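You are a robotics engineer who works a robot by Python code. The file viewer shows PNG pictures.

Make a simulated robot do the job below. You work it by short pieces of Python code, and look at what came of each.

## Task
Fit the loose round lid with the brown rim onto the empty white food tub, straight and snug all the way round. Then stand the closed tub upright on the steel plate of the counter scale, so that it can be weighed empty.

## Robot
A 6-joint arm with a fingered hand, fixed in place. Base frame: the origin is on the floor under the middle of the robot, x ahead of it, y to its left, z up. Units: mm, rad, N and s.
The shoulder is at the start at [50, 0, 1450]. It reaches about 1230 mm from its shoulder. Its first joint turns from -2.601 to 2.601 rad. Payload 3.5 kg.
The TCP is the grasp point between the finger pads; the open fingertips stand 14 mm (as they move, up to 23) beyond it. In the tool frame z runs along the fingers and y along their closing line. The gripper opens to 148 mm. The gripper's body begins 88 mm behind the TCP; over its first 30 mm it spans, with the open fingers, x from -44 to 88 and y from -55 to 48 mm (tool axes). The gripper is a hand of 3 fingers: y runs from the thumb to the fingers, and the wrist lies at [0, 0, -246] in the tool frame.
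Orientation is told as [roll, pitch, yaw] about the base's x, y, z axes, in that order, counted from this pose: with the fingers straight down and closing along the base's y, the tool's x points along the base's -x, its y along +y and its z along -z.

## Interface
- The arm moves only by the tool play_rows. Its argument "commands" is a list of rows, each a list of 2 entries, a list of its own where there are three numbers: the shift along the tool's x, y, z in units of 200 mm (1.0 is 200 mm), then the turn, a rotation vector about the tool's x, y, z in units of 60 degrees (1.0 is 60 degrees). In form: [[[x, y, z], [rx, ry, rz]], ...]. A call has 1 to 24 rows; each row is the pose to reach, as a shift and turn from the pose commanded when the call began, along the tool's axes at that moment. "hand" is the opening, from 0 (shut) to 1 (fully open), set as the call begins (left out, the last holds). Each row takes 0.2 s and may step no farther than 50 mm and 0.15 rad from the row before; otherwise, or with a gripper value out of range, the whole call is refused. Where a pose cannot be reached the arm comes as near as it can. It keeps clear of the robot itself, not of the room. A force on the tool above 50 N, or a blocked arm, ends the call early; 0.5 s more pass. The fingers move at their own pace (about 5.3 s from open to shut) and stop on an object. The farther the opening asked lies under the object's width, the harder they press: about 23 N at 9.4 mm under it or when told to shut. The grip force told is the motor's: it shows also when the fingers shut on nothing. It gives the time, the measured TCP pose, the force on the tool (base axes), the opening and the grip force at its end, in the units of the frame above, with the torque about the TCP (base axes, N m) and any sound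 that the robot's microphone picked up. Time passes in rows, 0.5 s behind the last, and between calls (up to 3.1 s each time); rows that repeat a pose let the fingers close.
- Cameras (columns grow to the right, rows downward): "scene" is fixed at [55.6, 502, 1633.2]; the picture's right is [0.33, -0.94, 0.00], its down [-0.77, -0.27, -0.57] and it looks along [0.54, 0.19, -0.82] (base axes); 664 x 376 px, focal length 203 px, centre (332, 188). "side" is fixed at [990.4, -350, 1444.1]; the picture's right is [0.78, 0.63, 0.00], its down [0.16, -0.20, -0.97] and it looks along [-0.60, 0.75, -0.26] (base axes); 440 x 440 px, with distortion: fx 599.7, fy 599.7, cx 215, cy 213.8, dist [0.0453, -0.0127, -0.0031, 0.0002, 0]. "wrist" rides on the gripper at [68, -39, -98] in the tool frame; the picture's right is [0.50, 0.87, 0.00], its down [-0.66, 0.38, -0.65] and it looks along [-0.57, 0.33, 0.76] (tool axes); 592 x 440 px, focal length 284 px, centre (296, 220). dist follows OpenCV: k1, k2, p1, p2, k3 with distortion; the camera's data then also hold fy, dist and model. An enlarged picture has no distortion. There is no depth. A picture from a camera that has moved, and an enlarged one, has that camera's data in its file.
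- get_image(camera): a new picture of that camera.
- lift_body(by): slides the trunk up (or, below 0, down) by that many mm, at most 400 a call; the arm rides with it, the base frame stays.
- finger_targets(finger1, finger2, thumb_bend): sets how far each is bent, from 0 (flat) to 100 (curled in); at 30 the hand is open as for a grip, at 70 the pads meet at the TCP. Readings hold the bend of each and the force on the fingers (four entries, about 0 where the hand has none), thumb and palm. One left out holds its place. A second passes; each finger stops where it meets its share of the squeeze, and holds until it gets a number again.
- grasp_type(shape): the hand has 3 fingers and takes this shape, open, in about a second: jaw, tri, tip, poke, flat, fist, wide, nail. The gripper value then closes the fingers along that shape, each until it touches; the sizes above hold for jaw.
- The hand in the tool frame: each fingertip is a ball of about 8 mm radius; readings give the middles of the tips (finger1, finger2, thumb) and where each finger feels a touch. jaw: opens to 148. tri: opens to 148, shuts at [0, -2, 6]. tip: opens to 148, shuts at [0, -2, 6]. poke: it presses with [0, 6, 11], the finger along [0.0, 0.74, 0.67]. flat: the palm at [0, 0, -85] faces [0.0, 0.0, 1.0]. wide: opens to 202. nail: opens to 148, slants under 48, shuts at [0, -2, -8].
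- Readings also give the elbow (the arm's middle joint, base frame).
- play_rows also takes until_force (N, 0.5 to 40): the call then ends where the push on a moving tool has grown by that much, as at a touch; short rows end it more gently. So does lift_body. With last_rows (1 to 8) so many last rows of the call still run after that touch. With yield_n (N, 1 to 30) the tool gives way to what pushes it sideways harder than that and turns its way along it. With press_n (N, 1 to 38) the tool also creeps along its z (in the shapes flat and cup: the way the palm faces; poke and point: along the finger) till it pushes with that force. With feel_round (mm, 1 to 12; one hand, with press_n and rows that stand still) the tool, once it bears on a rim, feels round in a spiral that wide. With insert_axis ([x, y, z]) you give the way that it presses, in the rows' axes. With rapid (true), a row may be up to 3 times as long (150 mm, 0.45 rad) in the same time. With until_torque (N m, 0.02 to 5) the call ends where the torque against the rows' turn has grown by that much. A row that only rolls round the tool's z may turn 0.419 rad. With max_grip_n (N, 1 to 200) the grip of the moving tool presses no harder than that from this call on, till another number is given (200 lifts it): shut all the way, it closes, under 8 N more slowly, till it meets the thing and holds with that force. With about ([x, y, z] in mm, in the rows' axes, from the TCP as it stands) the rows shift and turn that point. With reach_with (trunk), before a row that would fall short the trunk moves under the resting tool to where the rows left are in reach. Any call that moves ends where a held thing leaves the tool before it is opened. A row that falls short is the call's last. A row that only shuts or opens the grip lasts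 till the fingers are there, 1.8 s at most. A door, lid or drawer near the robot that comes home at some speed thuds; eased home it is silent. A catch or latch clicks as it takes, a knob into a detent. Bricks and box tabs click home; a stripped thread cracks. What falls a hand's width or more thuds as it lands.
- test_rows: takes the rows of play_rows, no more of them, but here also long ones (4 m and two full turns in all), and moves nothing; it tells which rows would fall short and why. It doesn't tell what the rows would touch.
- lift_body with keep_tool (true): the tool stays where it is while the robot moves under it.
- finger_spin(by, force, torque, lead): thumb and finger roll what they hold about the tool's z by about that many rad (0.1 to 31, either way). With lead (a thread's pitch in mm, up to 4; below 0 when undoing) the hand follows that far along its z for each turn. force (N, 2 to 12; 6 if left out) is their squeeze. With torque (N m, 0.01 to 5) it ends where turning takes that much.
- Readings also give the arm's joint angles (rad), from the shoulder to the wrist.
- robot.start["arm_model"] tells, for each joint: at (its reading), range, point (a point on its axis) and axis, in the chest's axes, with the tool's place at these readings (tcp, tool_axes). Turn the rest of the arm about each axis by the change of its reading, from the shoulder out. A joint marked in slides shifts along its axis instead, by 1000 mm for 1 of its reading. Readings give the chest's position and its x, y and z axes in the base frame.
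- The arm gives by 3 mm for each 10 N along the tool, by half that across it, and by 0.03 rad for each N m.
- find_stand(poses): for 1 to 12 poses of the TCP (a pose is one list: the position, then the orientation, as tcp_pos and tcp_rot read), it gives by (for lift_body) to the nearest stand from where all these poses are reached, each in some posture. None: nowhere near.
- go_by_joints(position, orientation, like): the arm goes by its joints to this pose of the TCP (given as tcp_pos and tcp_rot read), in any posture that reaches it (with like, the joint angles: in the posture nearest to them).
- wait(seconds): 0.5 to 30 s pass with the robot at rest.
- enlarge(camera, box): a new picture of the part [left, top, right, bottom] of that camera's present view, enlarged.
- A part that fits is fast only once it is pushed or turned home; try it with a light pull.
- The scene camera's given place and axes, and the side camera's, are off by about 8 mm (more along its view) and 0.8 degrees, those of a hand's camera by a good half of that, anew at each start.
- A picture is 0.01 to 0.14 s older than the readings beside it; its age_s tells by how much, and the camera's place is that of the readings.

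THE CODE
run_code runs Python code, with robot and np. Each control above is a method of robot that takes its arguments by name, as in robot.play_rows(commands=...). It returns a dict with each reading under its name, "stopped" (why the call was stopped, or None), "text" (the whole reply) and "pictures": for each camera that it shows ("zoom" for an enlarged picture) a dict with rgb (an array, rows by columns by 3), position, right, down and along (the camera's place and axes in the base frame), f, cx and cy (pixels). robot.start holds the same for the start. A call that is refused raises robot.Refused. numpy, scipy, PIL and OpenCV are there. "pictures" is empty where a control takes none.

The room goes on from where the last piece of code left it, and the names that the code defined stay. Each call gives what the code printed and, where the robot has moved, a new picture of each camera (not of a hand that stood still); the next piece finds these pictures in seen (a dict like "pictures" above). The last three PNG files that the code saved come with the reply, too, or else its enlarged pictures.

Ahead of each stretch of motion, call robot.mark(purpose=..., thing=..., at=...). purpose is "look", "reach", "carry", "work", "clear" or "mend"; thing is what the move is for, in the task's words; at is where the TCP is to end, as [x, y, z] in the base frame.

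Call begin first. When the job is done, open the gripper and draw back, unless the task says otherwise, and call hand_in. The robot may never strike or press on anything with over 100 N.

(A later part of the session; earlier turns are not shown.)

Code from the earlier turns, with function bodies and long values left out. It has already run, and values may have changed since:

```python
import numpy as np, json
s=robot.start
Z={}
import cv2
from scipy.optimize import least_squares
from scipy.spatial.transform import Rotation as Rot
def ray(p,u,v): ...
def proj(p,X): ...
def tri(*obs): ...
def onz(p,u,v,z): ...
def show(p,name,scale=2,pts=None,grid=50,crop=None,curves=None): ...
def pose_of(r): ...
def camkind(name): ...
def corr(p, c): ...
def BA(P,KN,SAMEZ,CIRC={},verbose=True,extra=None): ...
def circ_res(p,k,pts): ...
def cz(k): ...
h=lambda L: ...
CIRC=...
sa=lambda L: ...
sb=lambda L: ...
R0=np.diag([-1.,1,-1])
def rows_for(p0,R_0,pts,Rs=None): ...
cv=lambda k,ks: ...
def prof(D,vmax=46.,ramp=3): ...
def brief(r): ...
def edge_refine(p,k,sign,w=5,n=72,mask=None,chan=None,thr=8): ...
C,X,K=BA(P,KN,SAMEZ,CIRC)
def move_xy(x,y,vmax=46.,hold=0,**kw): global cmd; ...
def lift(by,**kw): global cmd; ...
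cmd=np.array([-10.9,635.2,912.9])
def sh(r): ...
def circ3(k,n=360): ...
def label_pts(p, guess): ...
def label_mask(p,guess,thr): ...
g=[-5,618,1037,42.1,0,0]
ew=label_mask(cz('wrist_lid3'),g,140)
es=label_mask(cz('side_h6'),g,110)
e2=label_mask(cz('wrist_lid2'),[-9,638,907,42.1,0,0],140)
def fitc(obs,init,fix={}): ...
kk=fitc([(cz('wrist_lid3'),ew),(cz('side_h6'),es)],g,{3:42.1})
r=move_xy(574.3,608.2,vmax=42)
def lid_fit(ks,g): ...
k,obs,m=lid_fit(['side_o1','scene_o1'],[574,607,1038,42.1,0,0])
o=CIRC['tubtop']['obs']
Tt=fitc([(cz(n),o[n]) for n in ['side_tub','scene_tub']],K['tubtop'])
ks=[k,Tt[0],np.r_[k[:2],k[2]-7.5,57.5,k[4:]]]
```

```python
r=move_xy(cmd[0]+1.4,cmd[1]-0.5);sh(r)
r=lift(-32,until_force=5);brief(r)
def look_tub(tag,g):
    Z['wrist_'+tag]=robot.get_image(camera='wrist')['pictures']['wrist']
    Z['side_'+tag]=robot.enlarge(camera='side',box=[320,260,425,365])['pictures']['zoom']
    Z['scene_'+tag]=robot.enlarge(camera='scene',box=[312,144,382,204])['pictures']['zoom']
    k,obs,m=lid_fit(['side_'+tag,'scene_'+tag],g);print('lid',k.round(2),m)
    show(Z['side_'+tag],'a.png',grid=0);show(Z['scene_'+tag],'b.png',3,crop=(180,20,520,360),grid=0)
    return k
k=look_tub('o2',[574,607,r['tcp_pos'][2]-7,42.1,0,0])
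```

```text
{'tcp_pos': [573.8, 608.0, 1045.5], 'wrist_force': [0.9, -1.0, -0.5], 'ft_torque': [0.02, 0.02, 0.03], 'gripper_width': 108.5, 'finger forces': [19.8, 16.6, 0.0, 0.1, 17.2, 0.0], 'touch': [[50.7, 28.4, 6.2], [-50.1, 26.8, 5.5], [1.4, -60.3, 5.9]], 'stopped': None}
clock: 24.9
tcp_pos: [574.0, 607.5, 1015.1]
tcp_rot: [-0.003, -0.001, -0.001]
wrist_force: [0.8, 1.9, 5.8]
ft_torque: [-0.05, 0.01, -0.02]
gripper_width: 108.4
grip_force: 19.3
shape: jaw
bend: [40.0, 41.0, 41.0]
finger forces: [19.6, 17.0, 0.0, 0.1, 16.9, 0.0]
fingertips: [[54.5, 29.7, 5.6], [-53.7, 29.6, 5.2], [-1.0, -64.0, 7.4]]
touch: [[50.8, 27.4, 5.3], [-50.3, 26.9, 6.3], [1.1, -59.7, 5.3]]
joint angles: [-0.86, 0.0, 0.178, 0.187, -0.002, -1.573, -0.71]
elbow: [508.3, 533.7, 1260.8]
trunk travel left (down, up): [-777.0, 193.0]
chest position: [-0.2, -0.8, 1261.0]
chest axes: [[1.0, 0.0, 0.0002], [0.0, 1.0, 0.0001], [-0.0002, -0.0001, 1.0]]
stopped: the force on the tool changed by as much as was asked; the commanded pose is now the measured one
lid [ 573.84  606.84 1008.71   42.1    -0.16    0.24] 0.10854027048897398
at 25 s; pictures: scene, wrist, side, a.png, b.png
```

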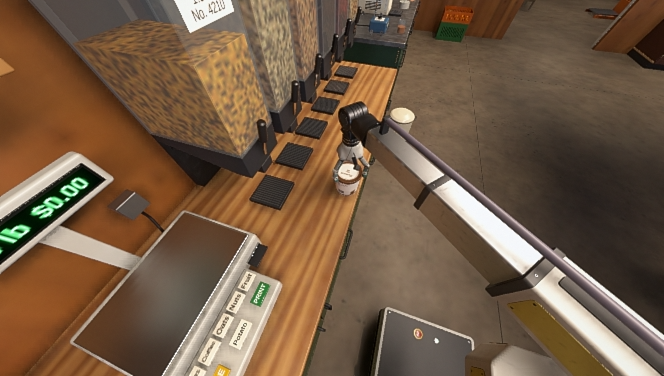

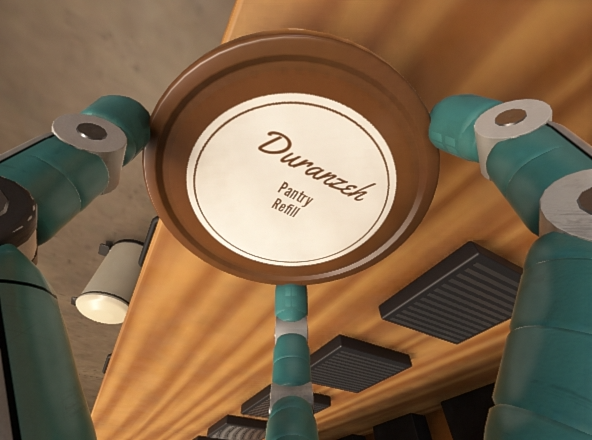

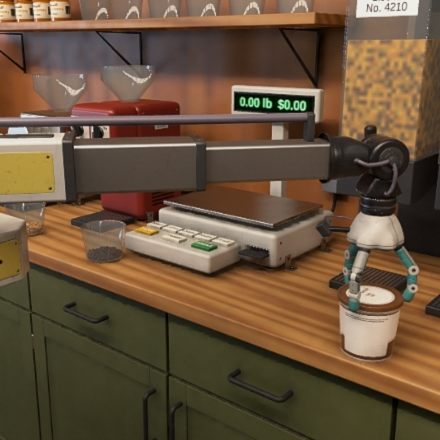

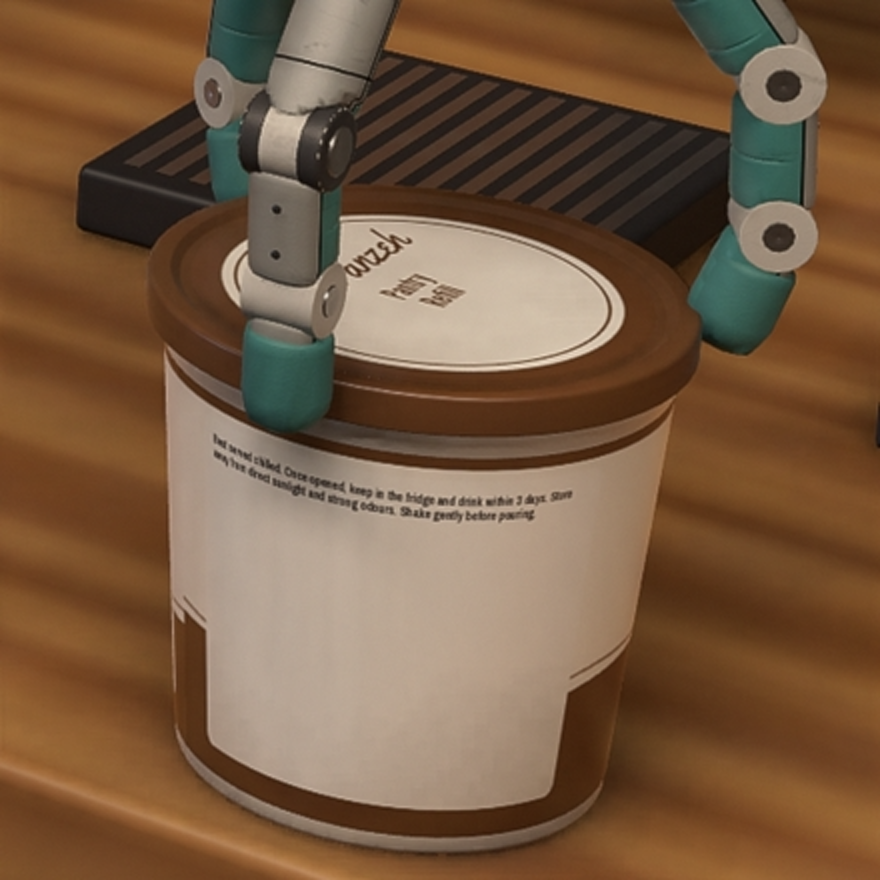

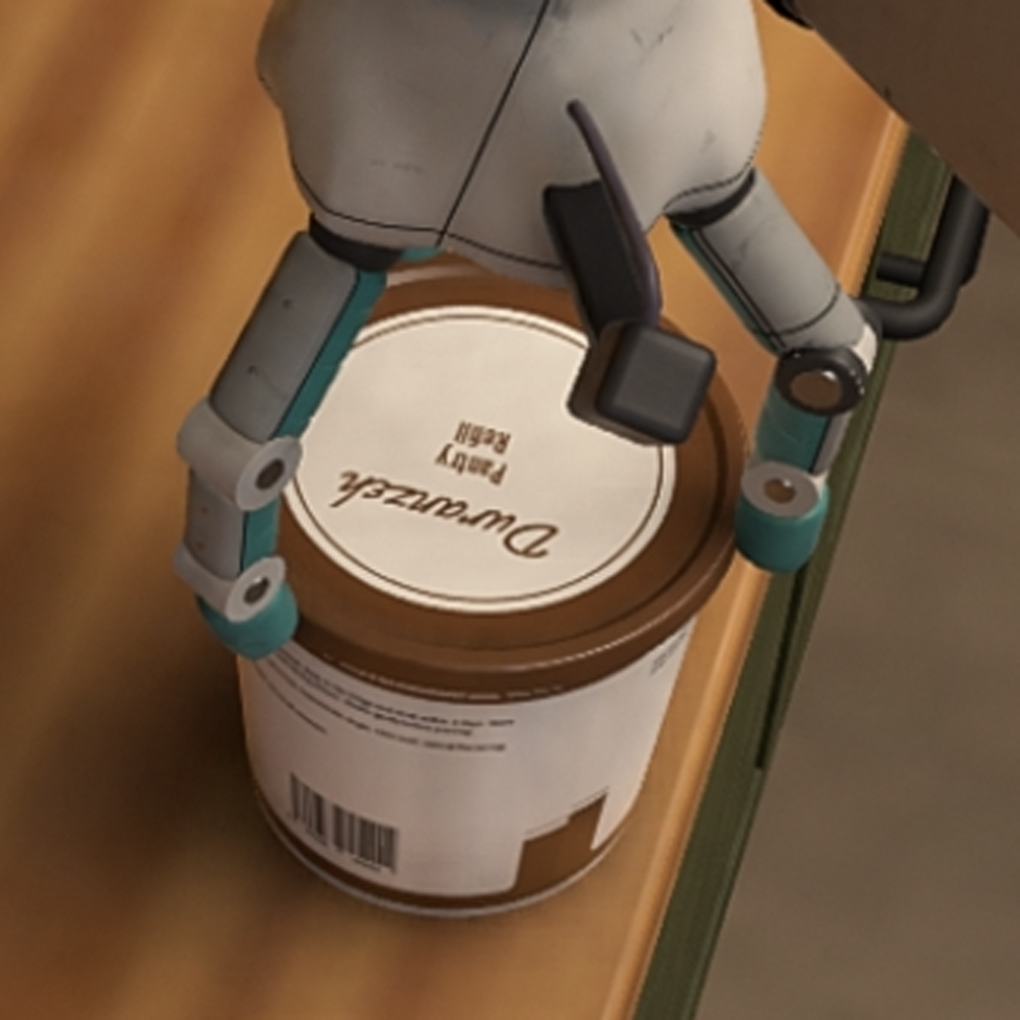

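```python
robot.mark(purpose='work',thing='loose round lid with the brown rim',at=[574,607.5,1011])
r=lift(-8,until_force=24);brief(r)
k=look_tub('o3',[574,607,1007,42.1,0,0])
```

```text
clock: 26.2
tcp_pos: [573.8, 607.0, 1009.5]
tcp_rot: [-0.003, -0.003, 0.001]
wrist_force: [3.3, 2.5, 22.3]
ft_torque: [-0.07, -0.01, 0.12]
gripper_width: 108.4
grip_force: 18.9
shape: jaw
bend: [40.0, 41.0, 41.0]
finger forces: [18.0, 17.9, 0.1, 0.1, 15.4, 0.1]
fingertips: [[54.9, 31.0, 6.1], [-54.1, 31.0, 4.6], [-0.8, -63.4, 6.6]]
touch: [[50.9, 28.2, 4.7], [-50.0, 27.9, 5.5], [0.6, -58.6, 3.8]]
joint angles: [-0.86, 0.0, 0.178, 0.187, -0.002, -1.573, -0.714]
elbow: [508.7, 533.7, 1254.4]
trunk travel left (down, up): [-769.0, 201.0]
chest position: [-0.7, -0.7, 1253.8]
chest axes: [[1.0, 0.0, 0.0011], [0.0, 1.0, 0.001], [-0.0011, -0.001, 1.0]]
heard: snap
lid [ 573.77  606.67 1007.41   42.1    -0.16    0.13] 0.10792213818689758
at 26 s; pictures: scene, wrist, side, a.png, b.png
```

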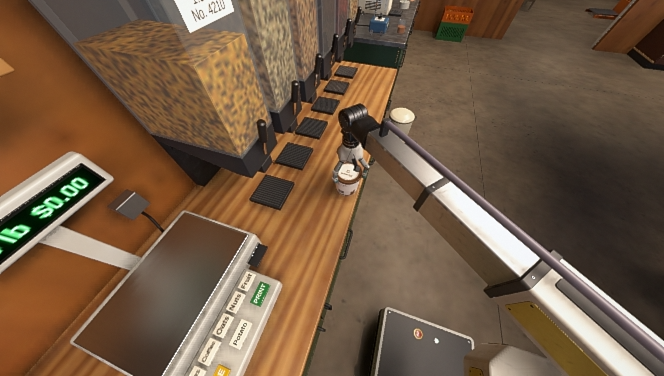

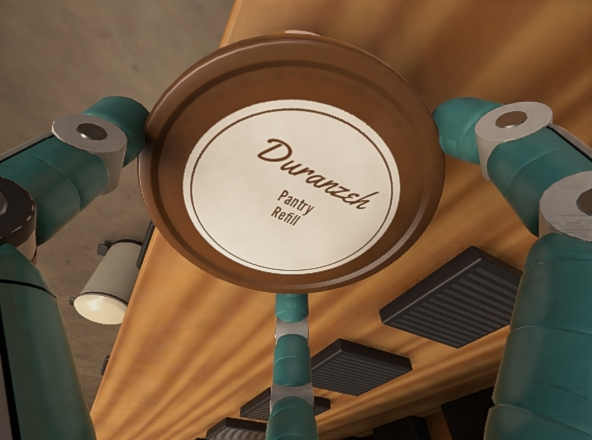

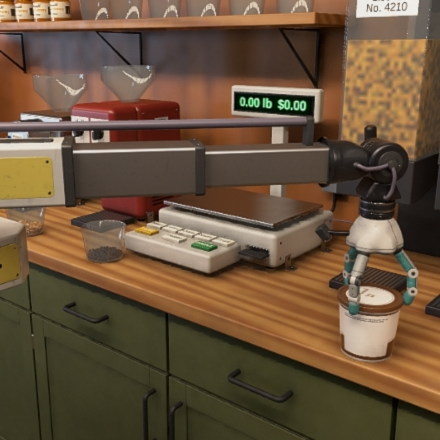

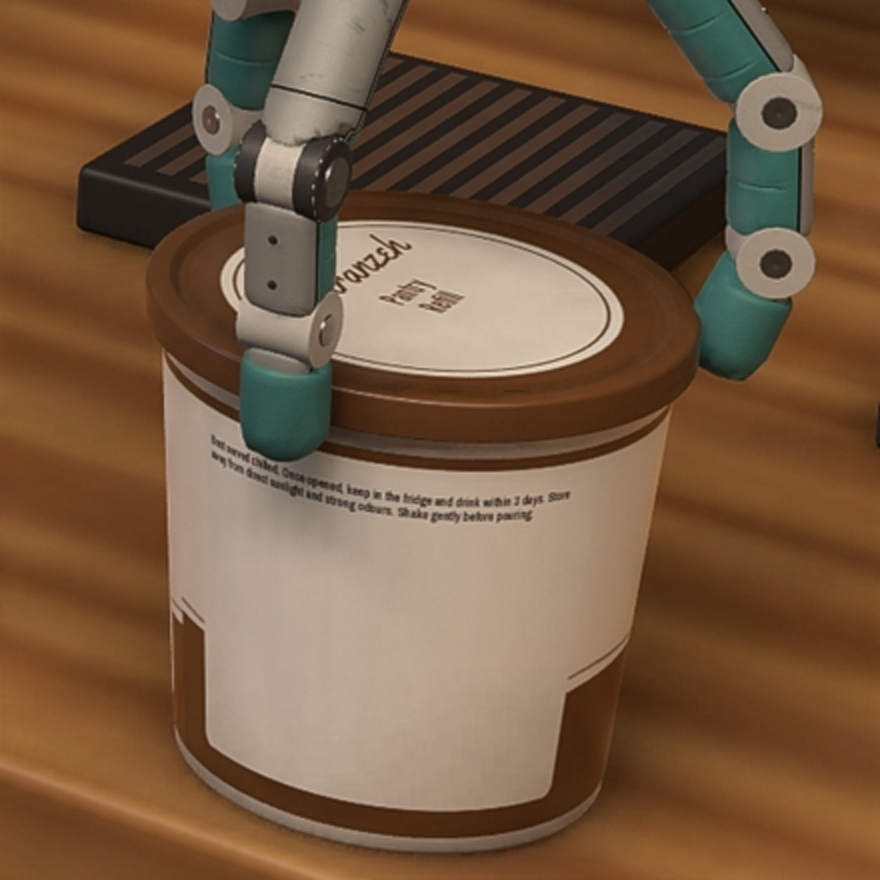

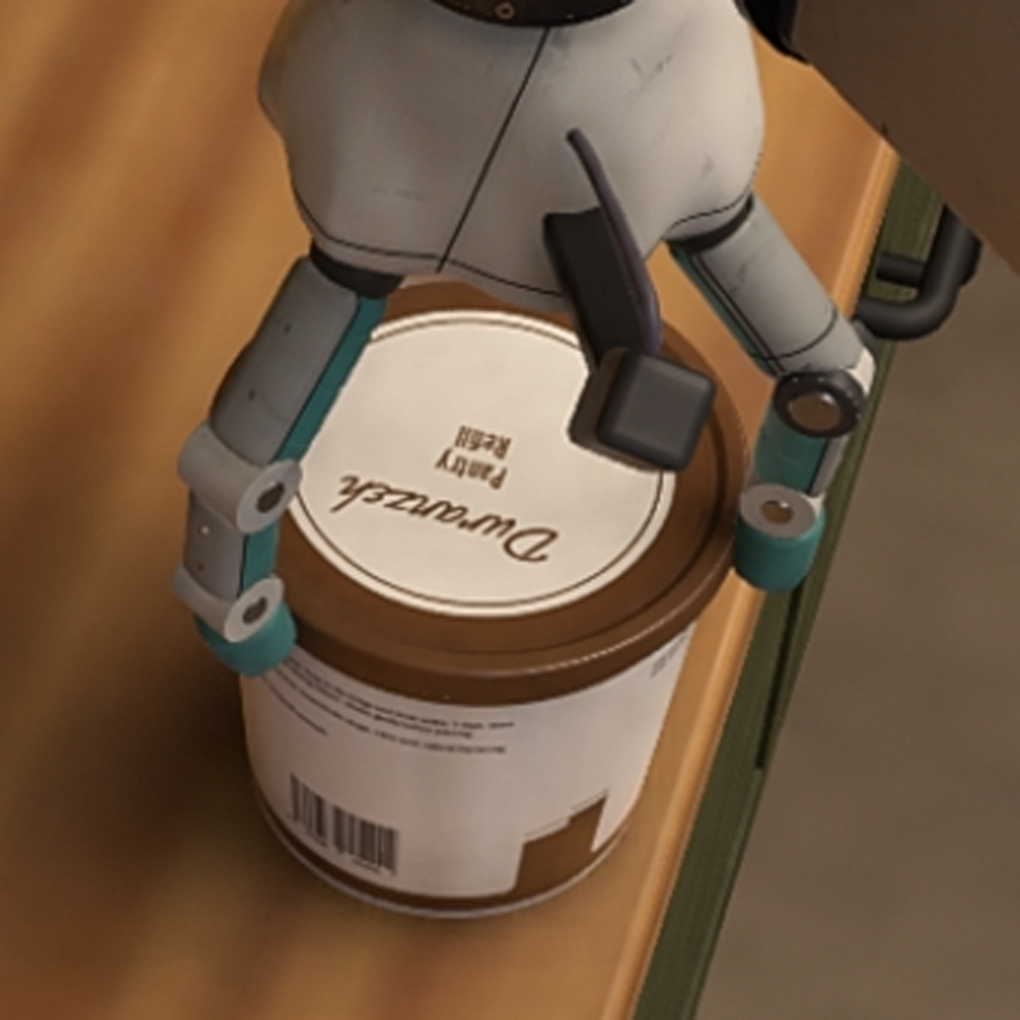

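```python
robot.mark(purpose='work',thing='lid on the white food tub (light pull)',at=[574,607.5,1028])
r=lift(20);brief(r)
k=look_tub('o4',[574,607,r['tcp_pos'][2]-4,42.1,0,0])
sp=s['pictures'];Z['scene_0']=sp['scene'];Z['side_0']=sp['side']
print('shelf corner',tri((cz('scene_0'),14,68),(cz('side_0'),313,13)))
print('lever top',tri((cz('scene_0'),262,121),(cz('side_0'),370,127)))
print('bin corner',tri((cz('scene_mat'),107,95),(cz('side_0'),339,153)))
print('display top corner',tri((cz('scene_0'),80,154),(cz('side_0'),318,91)))
```

```text
clock: 27.1
tcp_pos: [575.7, 609.0, 1028.8]
tcp_rot: [-0.001, -0.001, -0.001]
wrist_force: [0.4, -0.6, -0.4]
ft_torque: [-0.01, 0.0, 0.03]
gripper_width: 109.0
grip_force: 20.5
shape: jaw
bend: [40.0, 41.0, 41.0]
finger forces: [18.3, 17.8, 0.0, 0.0, 16.5, 0.1]
fingertips: [[54.9, 31.0, 6.1], [-54.1, 29.9, 6.1], [-0.8, -63.4, 6.6]]
touch: [[50.8, 29.7, 5.9], [-49.9, 28.5, 5.9], [0.4, -60.2, 4.2]]
joint angles: [-0.859, 0.0, 0.178, 0.187, 0.0, -1.571, -0.712]
elbow: [511.2, 533.2, 1274.2]
trunk travel left (down, up): [-789.0, 181.0]
chest position: [0.4, -0.2, 1273.2]
chest axes: [[1.0, 0.0, 0.0], [0.0, 1.0, -0.0001], [0.0, 0.0001, 1.0]]
lid [ 574.3   606.92 1023.58   42.1    -0.13    0.34] 0.11143708019119222
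shelf corner (array([ 199.4,  995.8, 1505.9]), [np.float64(9.0), np.float64(9.0)])
lever top (array([ 446.5,  835.2, 1277.1]), [np.float64(1.2), np.float64(1.2)])
bin corner (array([ 359.1,  871.5, 1206.9]), [np.float64(0.3), np.float64(0.3)])
display top corner (array([ 176.7, 1086.9, 1324.7]), [np.float64(1.2), np.float64(1.2)])
at 27 s; pictures: scene, wrist, side, a.png, b.png
```

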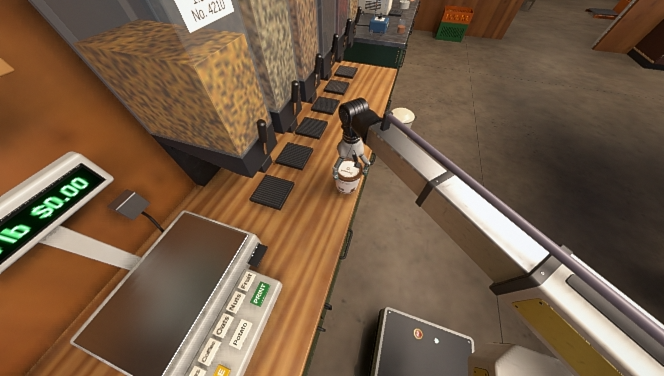

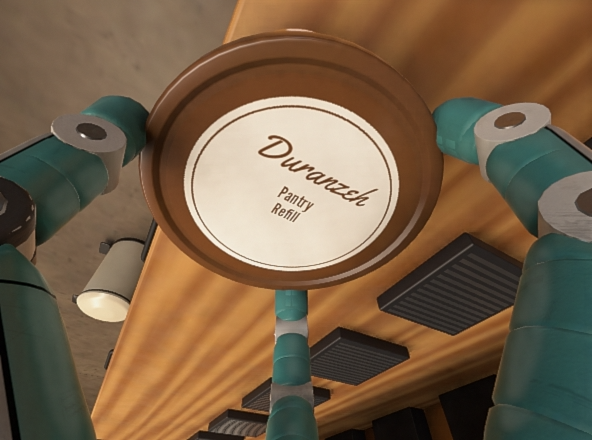

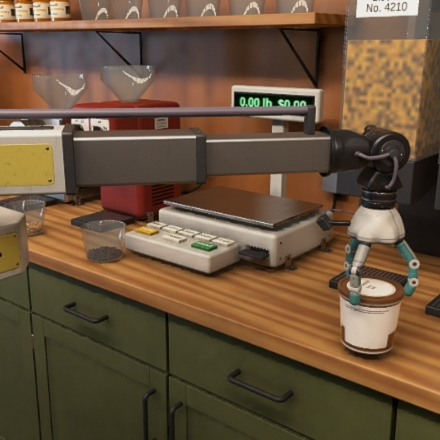

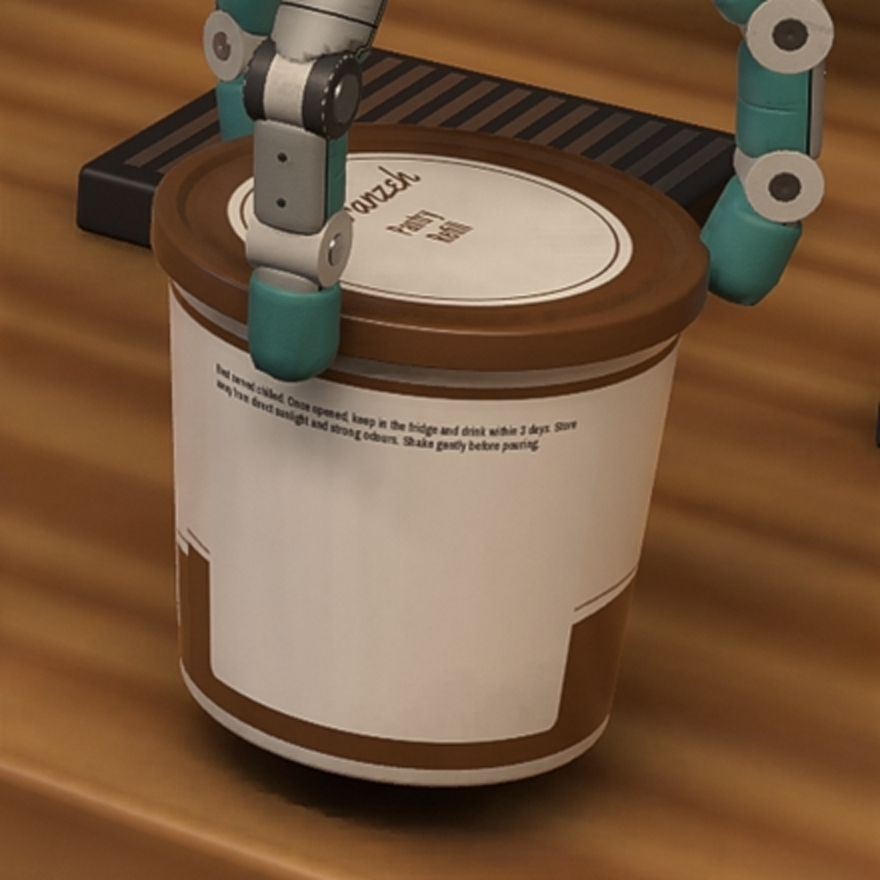

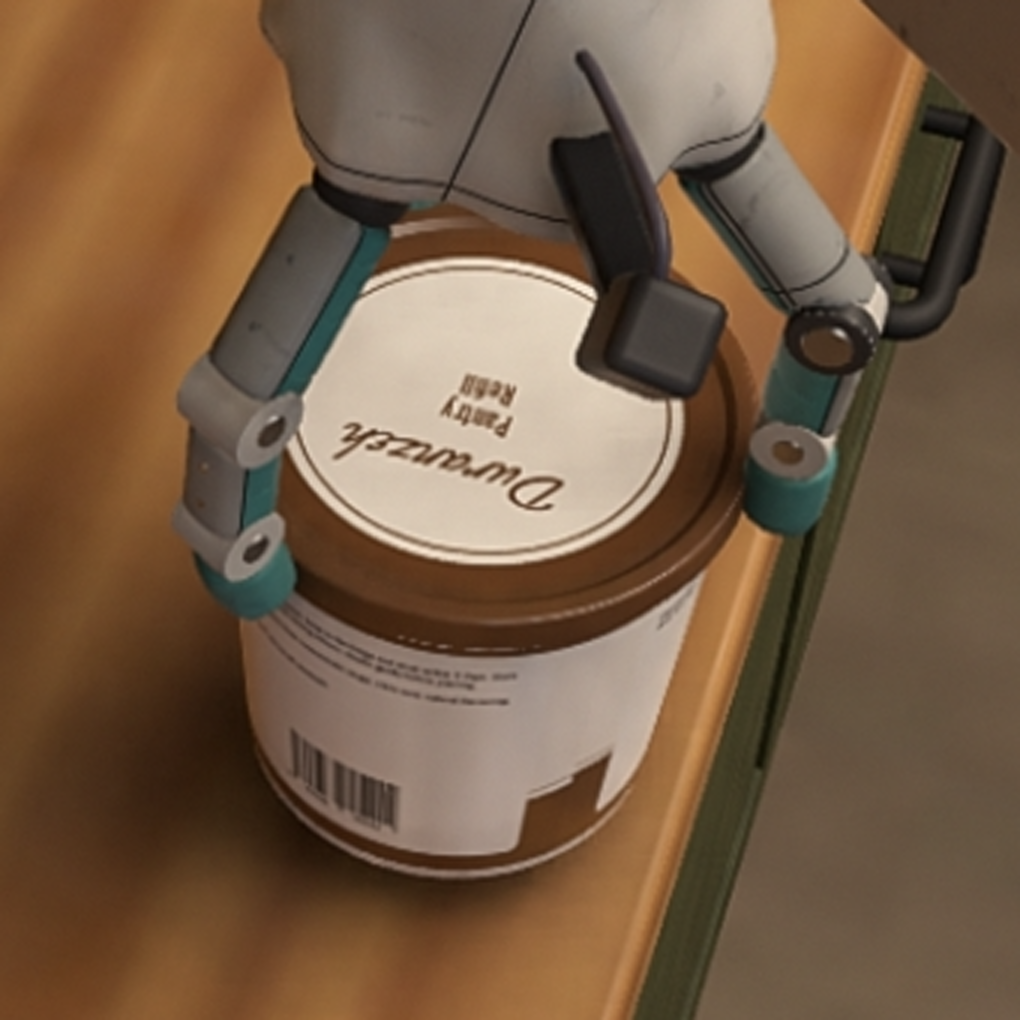

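```python
robot.mark(purpose='carry',thing='closed tub, to the steel plate of the counter scale',at=[35,940,1133])
cmd=np.array([575,608,1028.3])
tt=np.linspace(0,1,400)[:,None]
B=(1-tt)**2*cmd[:2]+2*tt*(1-tt)*np.array([190,640])+tt**2*np.array([35,940])
S=np.r_[0,np.cumsum(np.linalg.norm(np.diff(B,axis=0),axis=1))]
pr=prof(S[-1],40,4)
path=lambda z:[np.array([np.interp(t*S[-1],S,B[:,0]),np.interp(t*S[-1],S,B[:,1]),z]) for t in pr]
t=robot.test_rows(commands=rows_for(cmd,R0,path(cmd[2])))['text'];print(len(pr),t)
if t.startswith('every row') and len(pr)<=24:
    r=lift(1156-cmd[2]);sh(r)
    if r['stopped'] is None and r['gripper_width']>106:
        r=robot.play_rows(commands=rows_for(cmd,R0,path(cmd[2])));brief(r)
        cmd=np.array(r['tcp_pos'],float)
        Z['side_p1']=robot.enlarge(camera='side',box=[150,70,340,260])['pictures']['zoom'];show(Z['side_p1'],'a.png',grid=0)
```

```text
21 every row is in reach
fingertips at the last pose, as now bent (base frame): [[-20.0, 971.0, 1022.0], [89.0, 970.0, 1022.0], [35.0, 876.0, 1022.0]]
{'tcp_pos': [574.0, 609.5, 1155.6], 'wrist_force': [-0.5, -0.3, -0.1], 'ft_torque': [0.0, 0.01, -0.02], 'gripper_width': 109.0, 'finger forces': [18.8, 17.9, 0.1, 0.1, 17.3, 0.1], 'touch': [[51.5, 29.0, 6.5], [-49.8, 28.0, 6.1], [1.4, -60.7, 4.3]], 'stopped': None}
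clock: 31.0
tcp_pos: [389.9, 645.2, 1155.9]
tcp_rot: [-0.003, -0.003, -0.001]
wrist_force: [0.0, 1.1, -0.4]
ft_torque: [0.0, 0.02, 0.02]
gripper_width: 109.0
grip_force: 20.1
shape: jaw
bend: [40.0, 41.0, 41.0]
finger forces: [19.8, 17.4, 0.0, 0.0, 17.8, 0.0]
fingertips: [[54.9, 31.0, 6.1], [-52.8, 30.1, 6.1], [-0.8, -63.4, 6.6]]
touch: [[51.4, 28.4, 5.6], [-48.8, 28.3, 6.3], [0.9, -60.3, 3.8]]
joint angles: [-1.087, 0.0, 0.14, 0.148, -0.002, -1.571, -0.483]
elbow: [341.3, 554.5, 1401.6]
out of reach, approached as far as the arm can: row 7 (row 7: the arm can't take that pose from this posture; short by 10.0 mm and 0.0 rad)
joints allow a turn about the tool's z of: [3.491, -2.443]
trunk travel left (down, up): [-917.0, 53.0]
chest position: [-0.7, 0.3, 1402.1]
chest axes: [[1.0, 0.0, -0.0003], [0.0, 1.0, -0.0001], [0.0003, 0.0001, 1.0]]
at 31 s; pictures: scene, wrist, side, a.png
```

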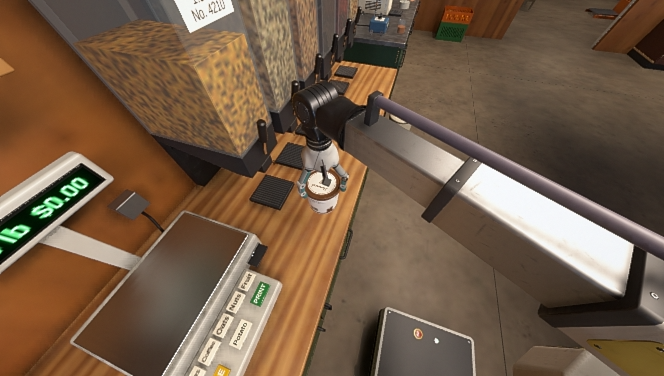

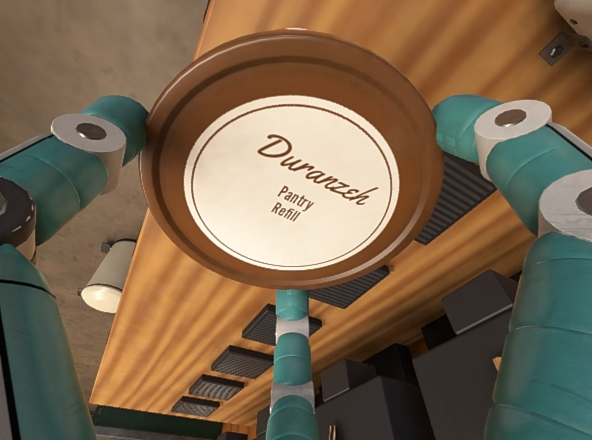

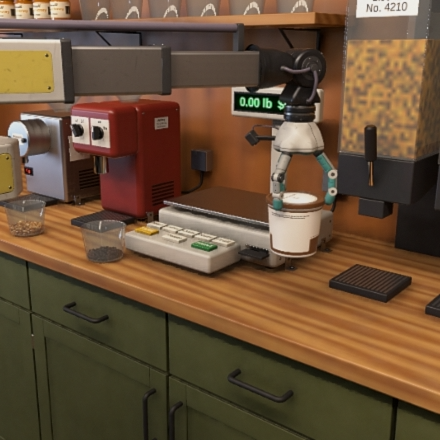

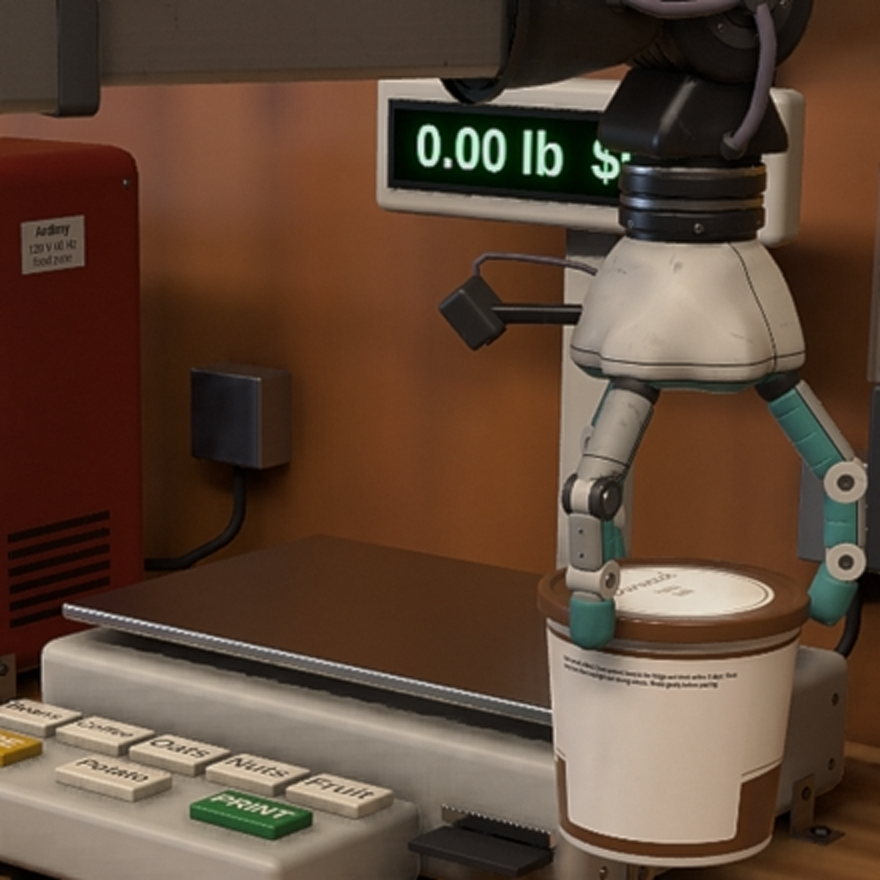

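```python
print([p.round(0) for p in path(0)[4:9]])
for tgt in ([35,940],[35,645],[390,900]):
    ok=[]
    for dz in np.arange(-5,5.1,.5):
        t=robot.test_rows(commands=rows_for(cmd,R0,[[tgt[0],tgt[1],cmd[2]+dz]]))['text']
        if t.startswith('every'): ok.append(float(dz))
    print(tgt,ok)
p=robot.get_image(camera='wrist')['pictures']['wrist']
A=lambda p:np.stack([p['right'],p['down'],p['along']],1)
for n in ['wrist_lid1','wrist_lid2','wrist_lid3','wrist_o1','wrist_o2','wrist_o3','wrist_o4']:
    print(n,Rot.from_matrix(A(Z[n])@A(s['pictures']['wrist']).T).as_rotvec().round(4))
print(Rot.from_matrix(A(p)@A(s['pictures']['wrist']).T).as_rotvec().round(4))
```

```text
[array([454., 626.,   0.]), array([417., 635.,   0.]), array([380., 646.,   0.]), array([344., 659.,   0.]), array([309., 674.,   0.])]
[35, 940] [-4.5, -4.0, -3.5, -3.0, -2.5, -2.0, -1.5, -1.0, -0.5, 0.0]
[35, 645] [-4.5, -4.0, -3.5, -3.0, -2.5, -2.0, -1.5, -1.0, -0.5, 0.0]
[390, 900] [-3.5, -3.0, -2.5, -2.0, -1.5, -1.0, -0.5, 0.0, 0.5]
wrist_lid1 [-0.0006 -0.0013 -0.0002]
wrist_lid2 [ 0.0009 -0.0023 -0.0005]
wrist_lid3 [ 0.0021 -0.0007  0.0004]
wrist_o1 [-0.0008  0.0006 -0.0007]
wrist_o2 [ 0.0002 -0.0009 -0.0029]
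wrist_o3 [-0.0002 -0.0009  0.0017]
wrist_o4 [-0.0001  0.0004 -0.0008]
[-0.0015 -0.0032 -0.0015]
at 31 s; pictures: scene, wrist, side
```

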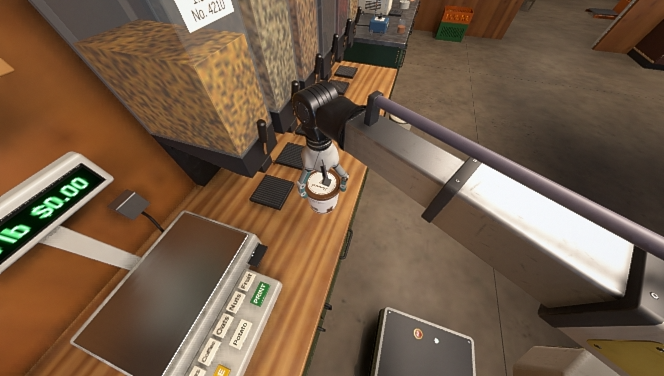

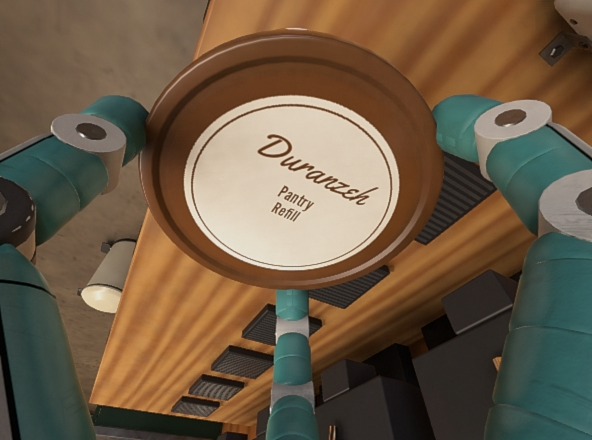

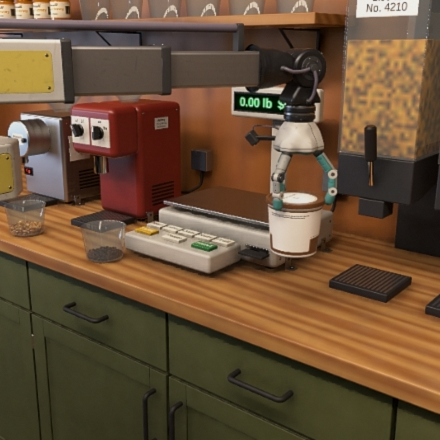

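```python
def dz_mid(p):
    ok=[dz for dz in np.arange(-6,6.1,.5) if robot.test_rows(commands=rows_for(cmd,R0,[[p[0],p[1],cmd[2]+dz]]))['text'].startswith('every')]
    return (min(ok)+max(ok))/2
def level_rows(pts):
    a,b=dz_mid(pts[0]),dz_mid(pts[-1]);print('dz',a,b)
    return rows_for(cmd,R0,[[p[0],p[1],cmd[2]+d] for p,d in zip(pts,np.linspace(a,b,len(pts)))])
B=(1-tt)**2*cmd[:2]+2*tt*(1-tt)*np.array([150,720])+tt**2*np.array([35,940])
S=np.r_[0,np.cumsum(np.linalg.norm(np.diff(B,axis=0),axis=1))]
pr=prof(S[-1],40,3)
rows=level_rows(path(0))
t=robot.test_rows(commands=rows)['text'];print(len(rows),t)
if t.startswith('every row'):
    r=robot.play_rows(commands=rows);brief(r)
    cmd=np.array(r['tcp_pos'],float)
    Z['side_p1']=robot.enlarge(camera='side',box=[150,70,340,260])['pictures']['zoom'];show(Z['side_p1'],'a.png',grid=0)
```

```text
dz -1.25 -2.25
15 every row is in reach
fingertips at the last pose, as now bent (base frame): [[-21.0, 969.0, 1150.0], [87.0, 968.0, 1150.0], [34.0, 874.0, 1150.0]]
clock: 34.4
tcp_pos: [33.5, 939.1, 1155.5]
tcp_rot: [-0.003, -0.001, -0.001]
wrist_force: [-0.1, 1.1, -0.4]
ft_torque: [-0.02, 0.01, 0.03]
gripper_width: 109.0
grip_force: 20.1
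shape: jaw
bend: [40.0, 41.0, 41.0]
finger forces: [19.4, 18.0, 0.0, 0.0, 17.5, 0.1]
fingertips: [[54.9, 31.0, 6.1], [-53.8, 30.1, 5.8], [-0.8, -63.4, 6.6]]
touch: [[51.1, 27.8, 6.5], [-50.1, 28.2, 6.4], [1.6, -59.8, 3.5]]
joint angles: [-1.588, 0.0, 0.246, 0.253, 0.0, -1.573, 0.017]
elbow: [32.7, 839.6, 1404.3]
joints allow a turn about the tool's z of: [2.967, -2.967]
trunk travel left (down, up): [-917.0, 53.0]
chest position: [-1.2, 0.7, 1402.1]
chest axes: [[1.0, 0.0, 0.0001], [0.0, 1.0, -0.0004], [-0.0001, 0.0004, 1.0]]
at 34 s; pictures: scene, wrist, side, a.png
```

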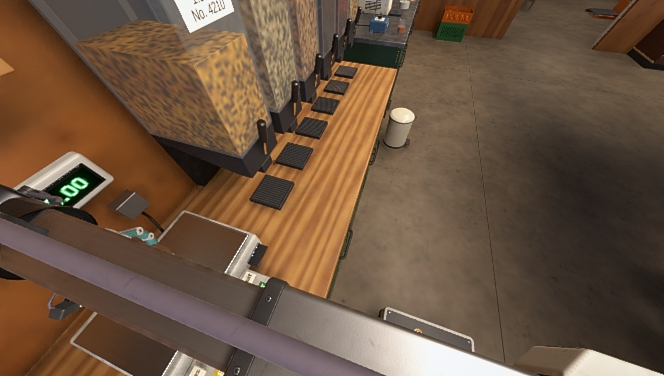

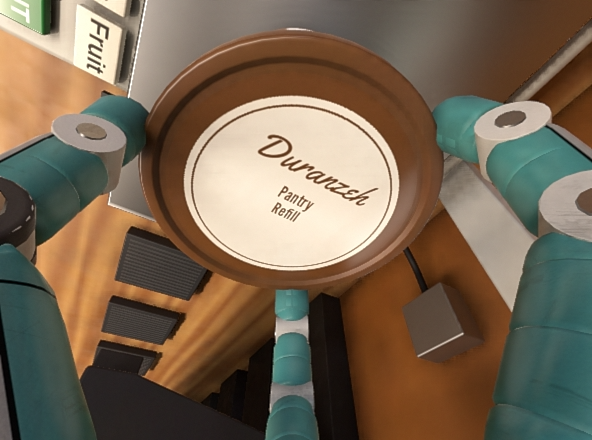

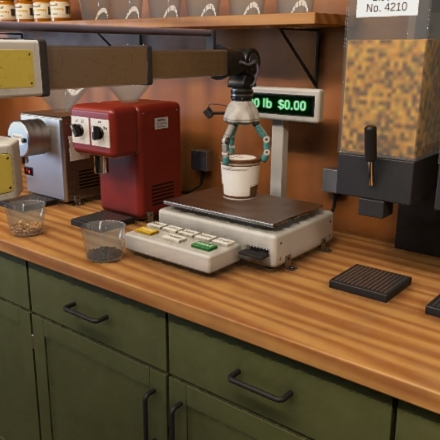

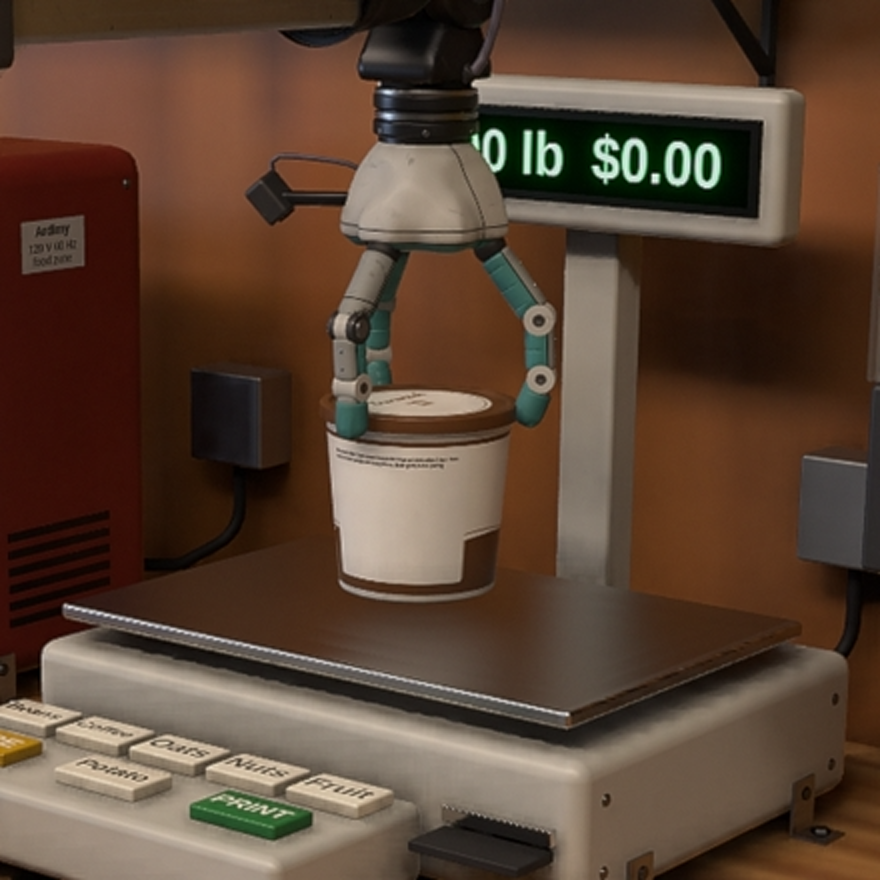

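```python
r=lift(-29,until_force=2.5);brief(r)
Z['side_p2']=robot.enlarge(camera='side',box=[150,70,340,260])['pictures']['zoom'];show(Z['side_p2'],'a.png',grid=0)
```

```text
clock: 36.4
tcp_pos: [32.9, 938.6, 1135.4]
tcp_rot: [-0.001, -0.001, -0.001]
wrist_force: [-0.6, 0.4, 2.5]
ft_torque: [0.01, 0.0, 0.0]
gripper_width: 109.0
grip_force: 20.4
shape: jaw
bend: [40.0, 41.0, 41.0]
finger forces: [19.2, 18.2, 0.0, 0.0, 17.2, 0.0]
fingertips: [[54.9, 31.0, 6.1], [-53.8, 30.1, 5.8], [-0.8, -63.4, 6.6]]
touch: [[50.3, 28.9, 6.1], [-50.0, 27.9, 7.0], [1.2, -60.2, 3.8]]
joint angles: [-1.588, 0.0, 0.246, 0.253, 0.0, -1.571, 0.017]
elbow: [35.5, 840.8, 1381.5]
trunk travel left (down, up): [-896.0, 74.0]
chest position: [0.2, 0.0, 1381.4]
chest axes: [[1.0, 0.0, 0.0001], [0.0, 1.0, -0.0001], [-0.0001, 0.0001, 1.0]]
stopped: the force on the tool changed by as much as was asked; the commanded pose is now the measured one
at 36 s; pictures: scene, wrist, side, a.png
```

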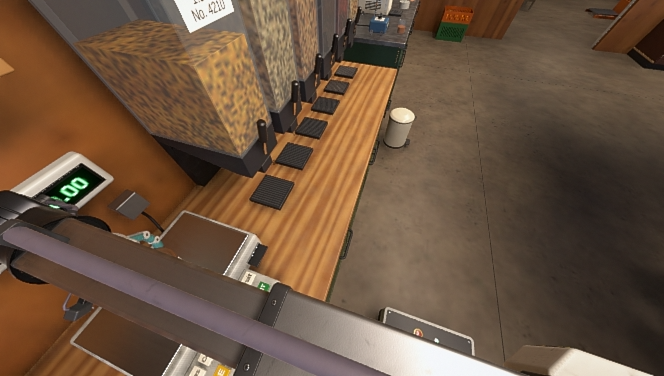

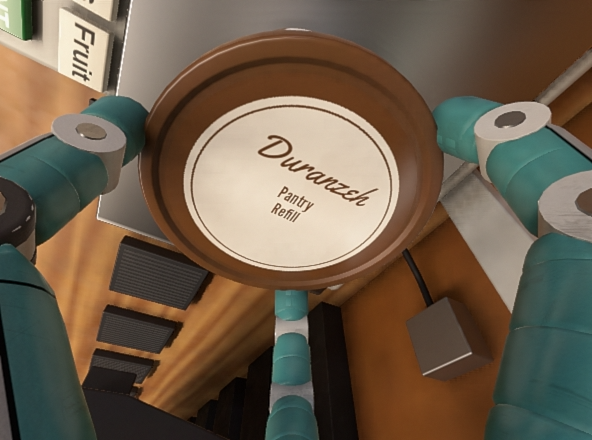

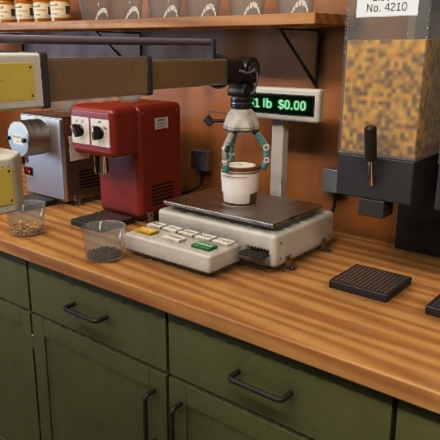

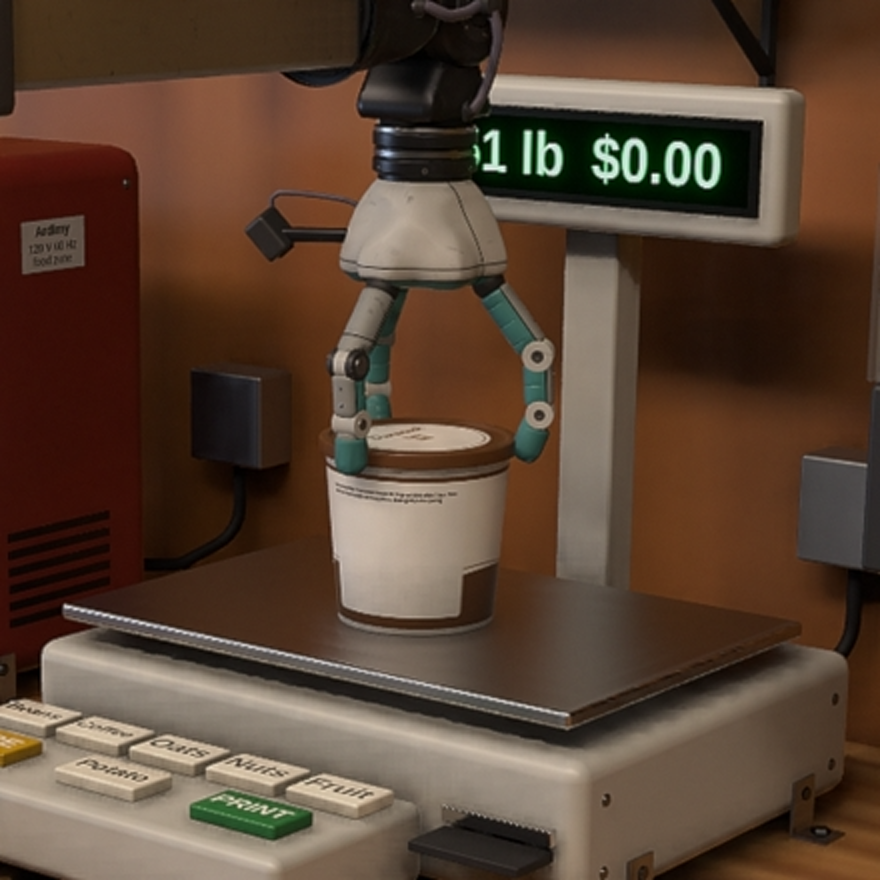

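```python
robot.mark(purpose='clear',thing='closed tub',at=[33,700,1170])
r=robot.play_rows(commands=[[[0,0,0],[0,0,0]]],hand=1.0);sh(r)
if r['gripper_width']>130:
    cmd=np.array(r['tcp_pos'],float)
    r=lift(35);sh(r)
    if r['stopped'] is None and r['tcp_pos'][2]>1165:
        g=np.array([33,700,cmd[2]])
        r=robot.play_rows(commands=level_rows([cmd+(g-cmd)*t for t in prof(np.linalg.norm(g-cmd))]));brief(r)
Z['side_p3']=robot.enlarge(camera='side',box=[150,70,340,260])['pictures']['zoom'];show(Z['side_p3'],'a.png',grid=0)
Z['side_p4']=robot.enlarge(camera='side',box=[203,148,277,222])['pictures']['zoom'];show(Z['side_p4'],'b.png',grid=0)
Z['scene_p4']=robot.enlarge(camera='scene',box=[0,150,290,376])['pictures']['zoom'];show(Z['scene_p4'],'c.png',grid=0)
```

```text
{'tcp_pos': [33.0, 938.7, 1135.2], 'wrist_force': [0.2, 0.3, 0.3], 'ft_torque': [0.01, 0.0, 0.03], 'gripper_width': 147.5, 'finger forces': [0.0, 0.0, 0.0, 0.0, 0.1, 0.0], 'touch': None, 'stopped': None}
{'tcp_pos': [34.8, 939.0, 1169.5], 'wrist_force': [-0.9, 0.5, -0.1], 'ft_torque': [0.0, 0.0, 0.02], 'gripper_width': 147.5, 'finger forces': [0.0, 0.0, 0.0, 0.0, 0.0, 0.0], 'touch': None, 'stopped': None}
dz -0.25 1.0
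clock: 41.4
tcp_pos: [31.6, 700.2, 1171.2]
tcp_rot: [-0.001, -0.001, -0.001]
wrist_force: [0.8, 0.2, 0.5]
ft_torque: [-0.02, -0.01, 0.01]
gripper_width: 147.5
grip_force: 0.0
shape: jaw
bend: [30.0, 29.0, 30.0]
finger forces: [0.0, 0.1, 0.1, 0.0, 0.1, 0.0]
fingertips: [[70.9, 40.7, 7.5], [-70.9, 40.4, 5.9], [0.5, -81.4, 6.4]]
joint angles: [-1.597, 0.0, 0.127, 0.133, 0.0, -1.571, 0.026]
elbow: [31.5, 599.8, 1414.6]
joints allow a turn about the tool's z of: [2.967, -2.967]
trunk travel left (down, up): [-931.0, 39.0]
chest position: [0.7, -0.8, 1416.9]
chest axes: [[1.0, 0.0, 0.0], [0.0, 1.0, -0.0003], [0.0, 0.0003, 1.0]]
at 41 s; pictures: scene, wrist, side, a.png, b.png, c.png
```

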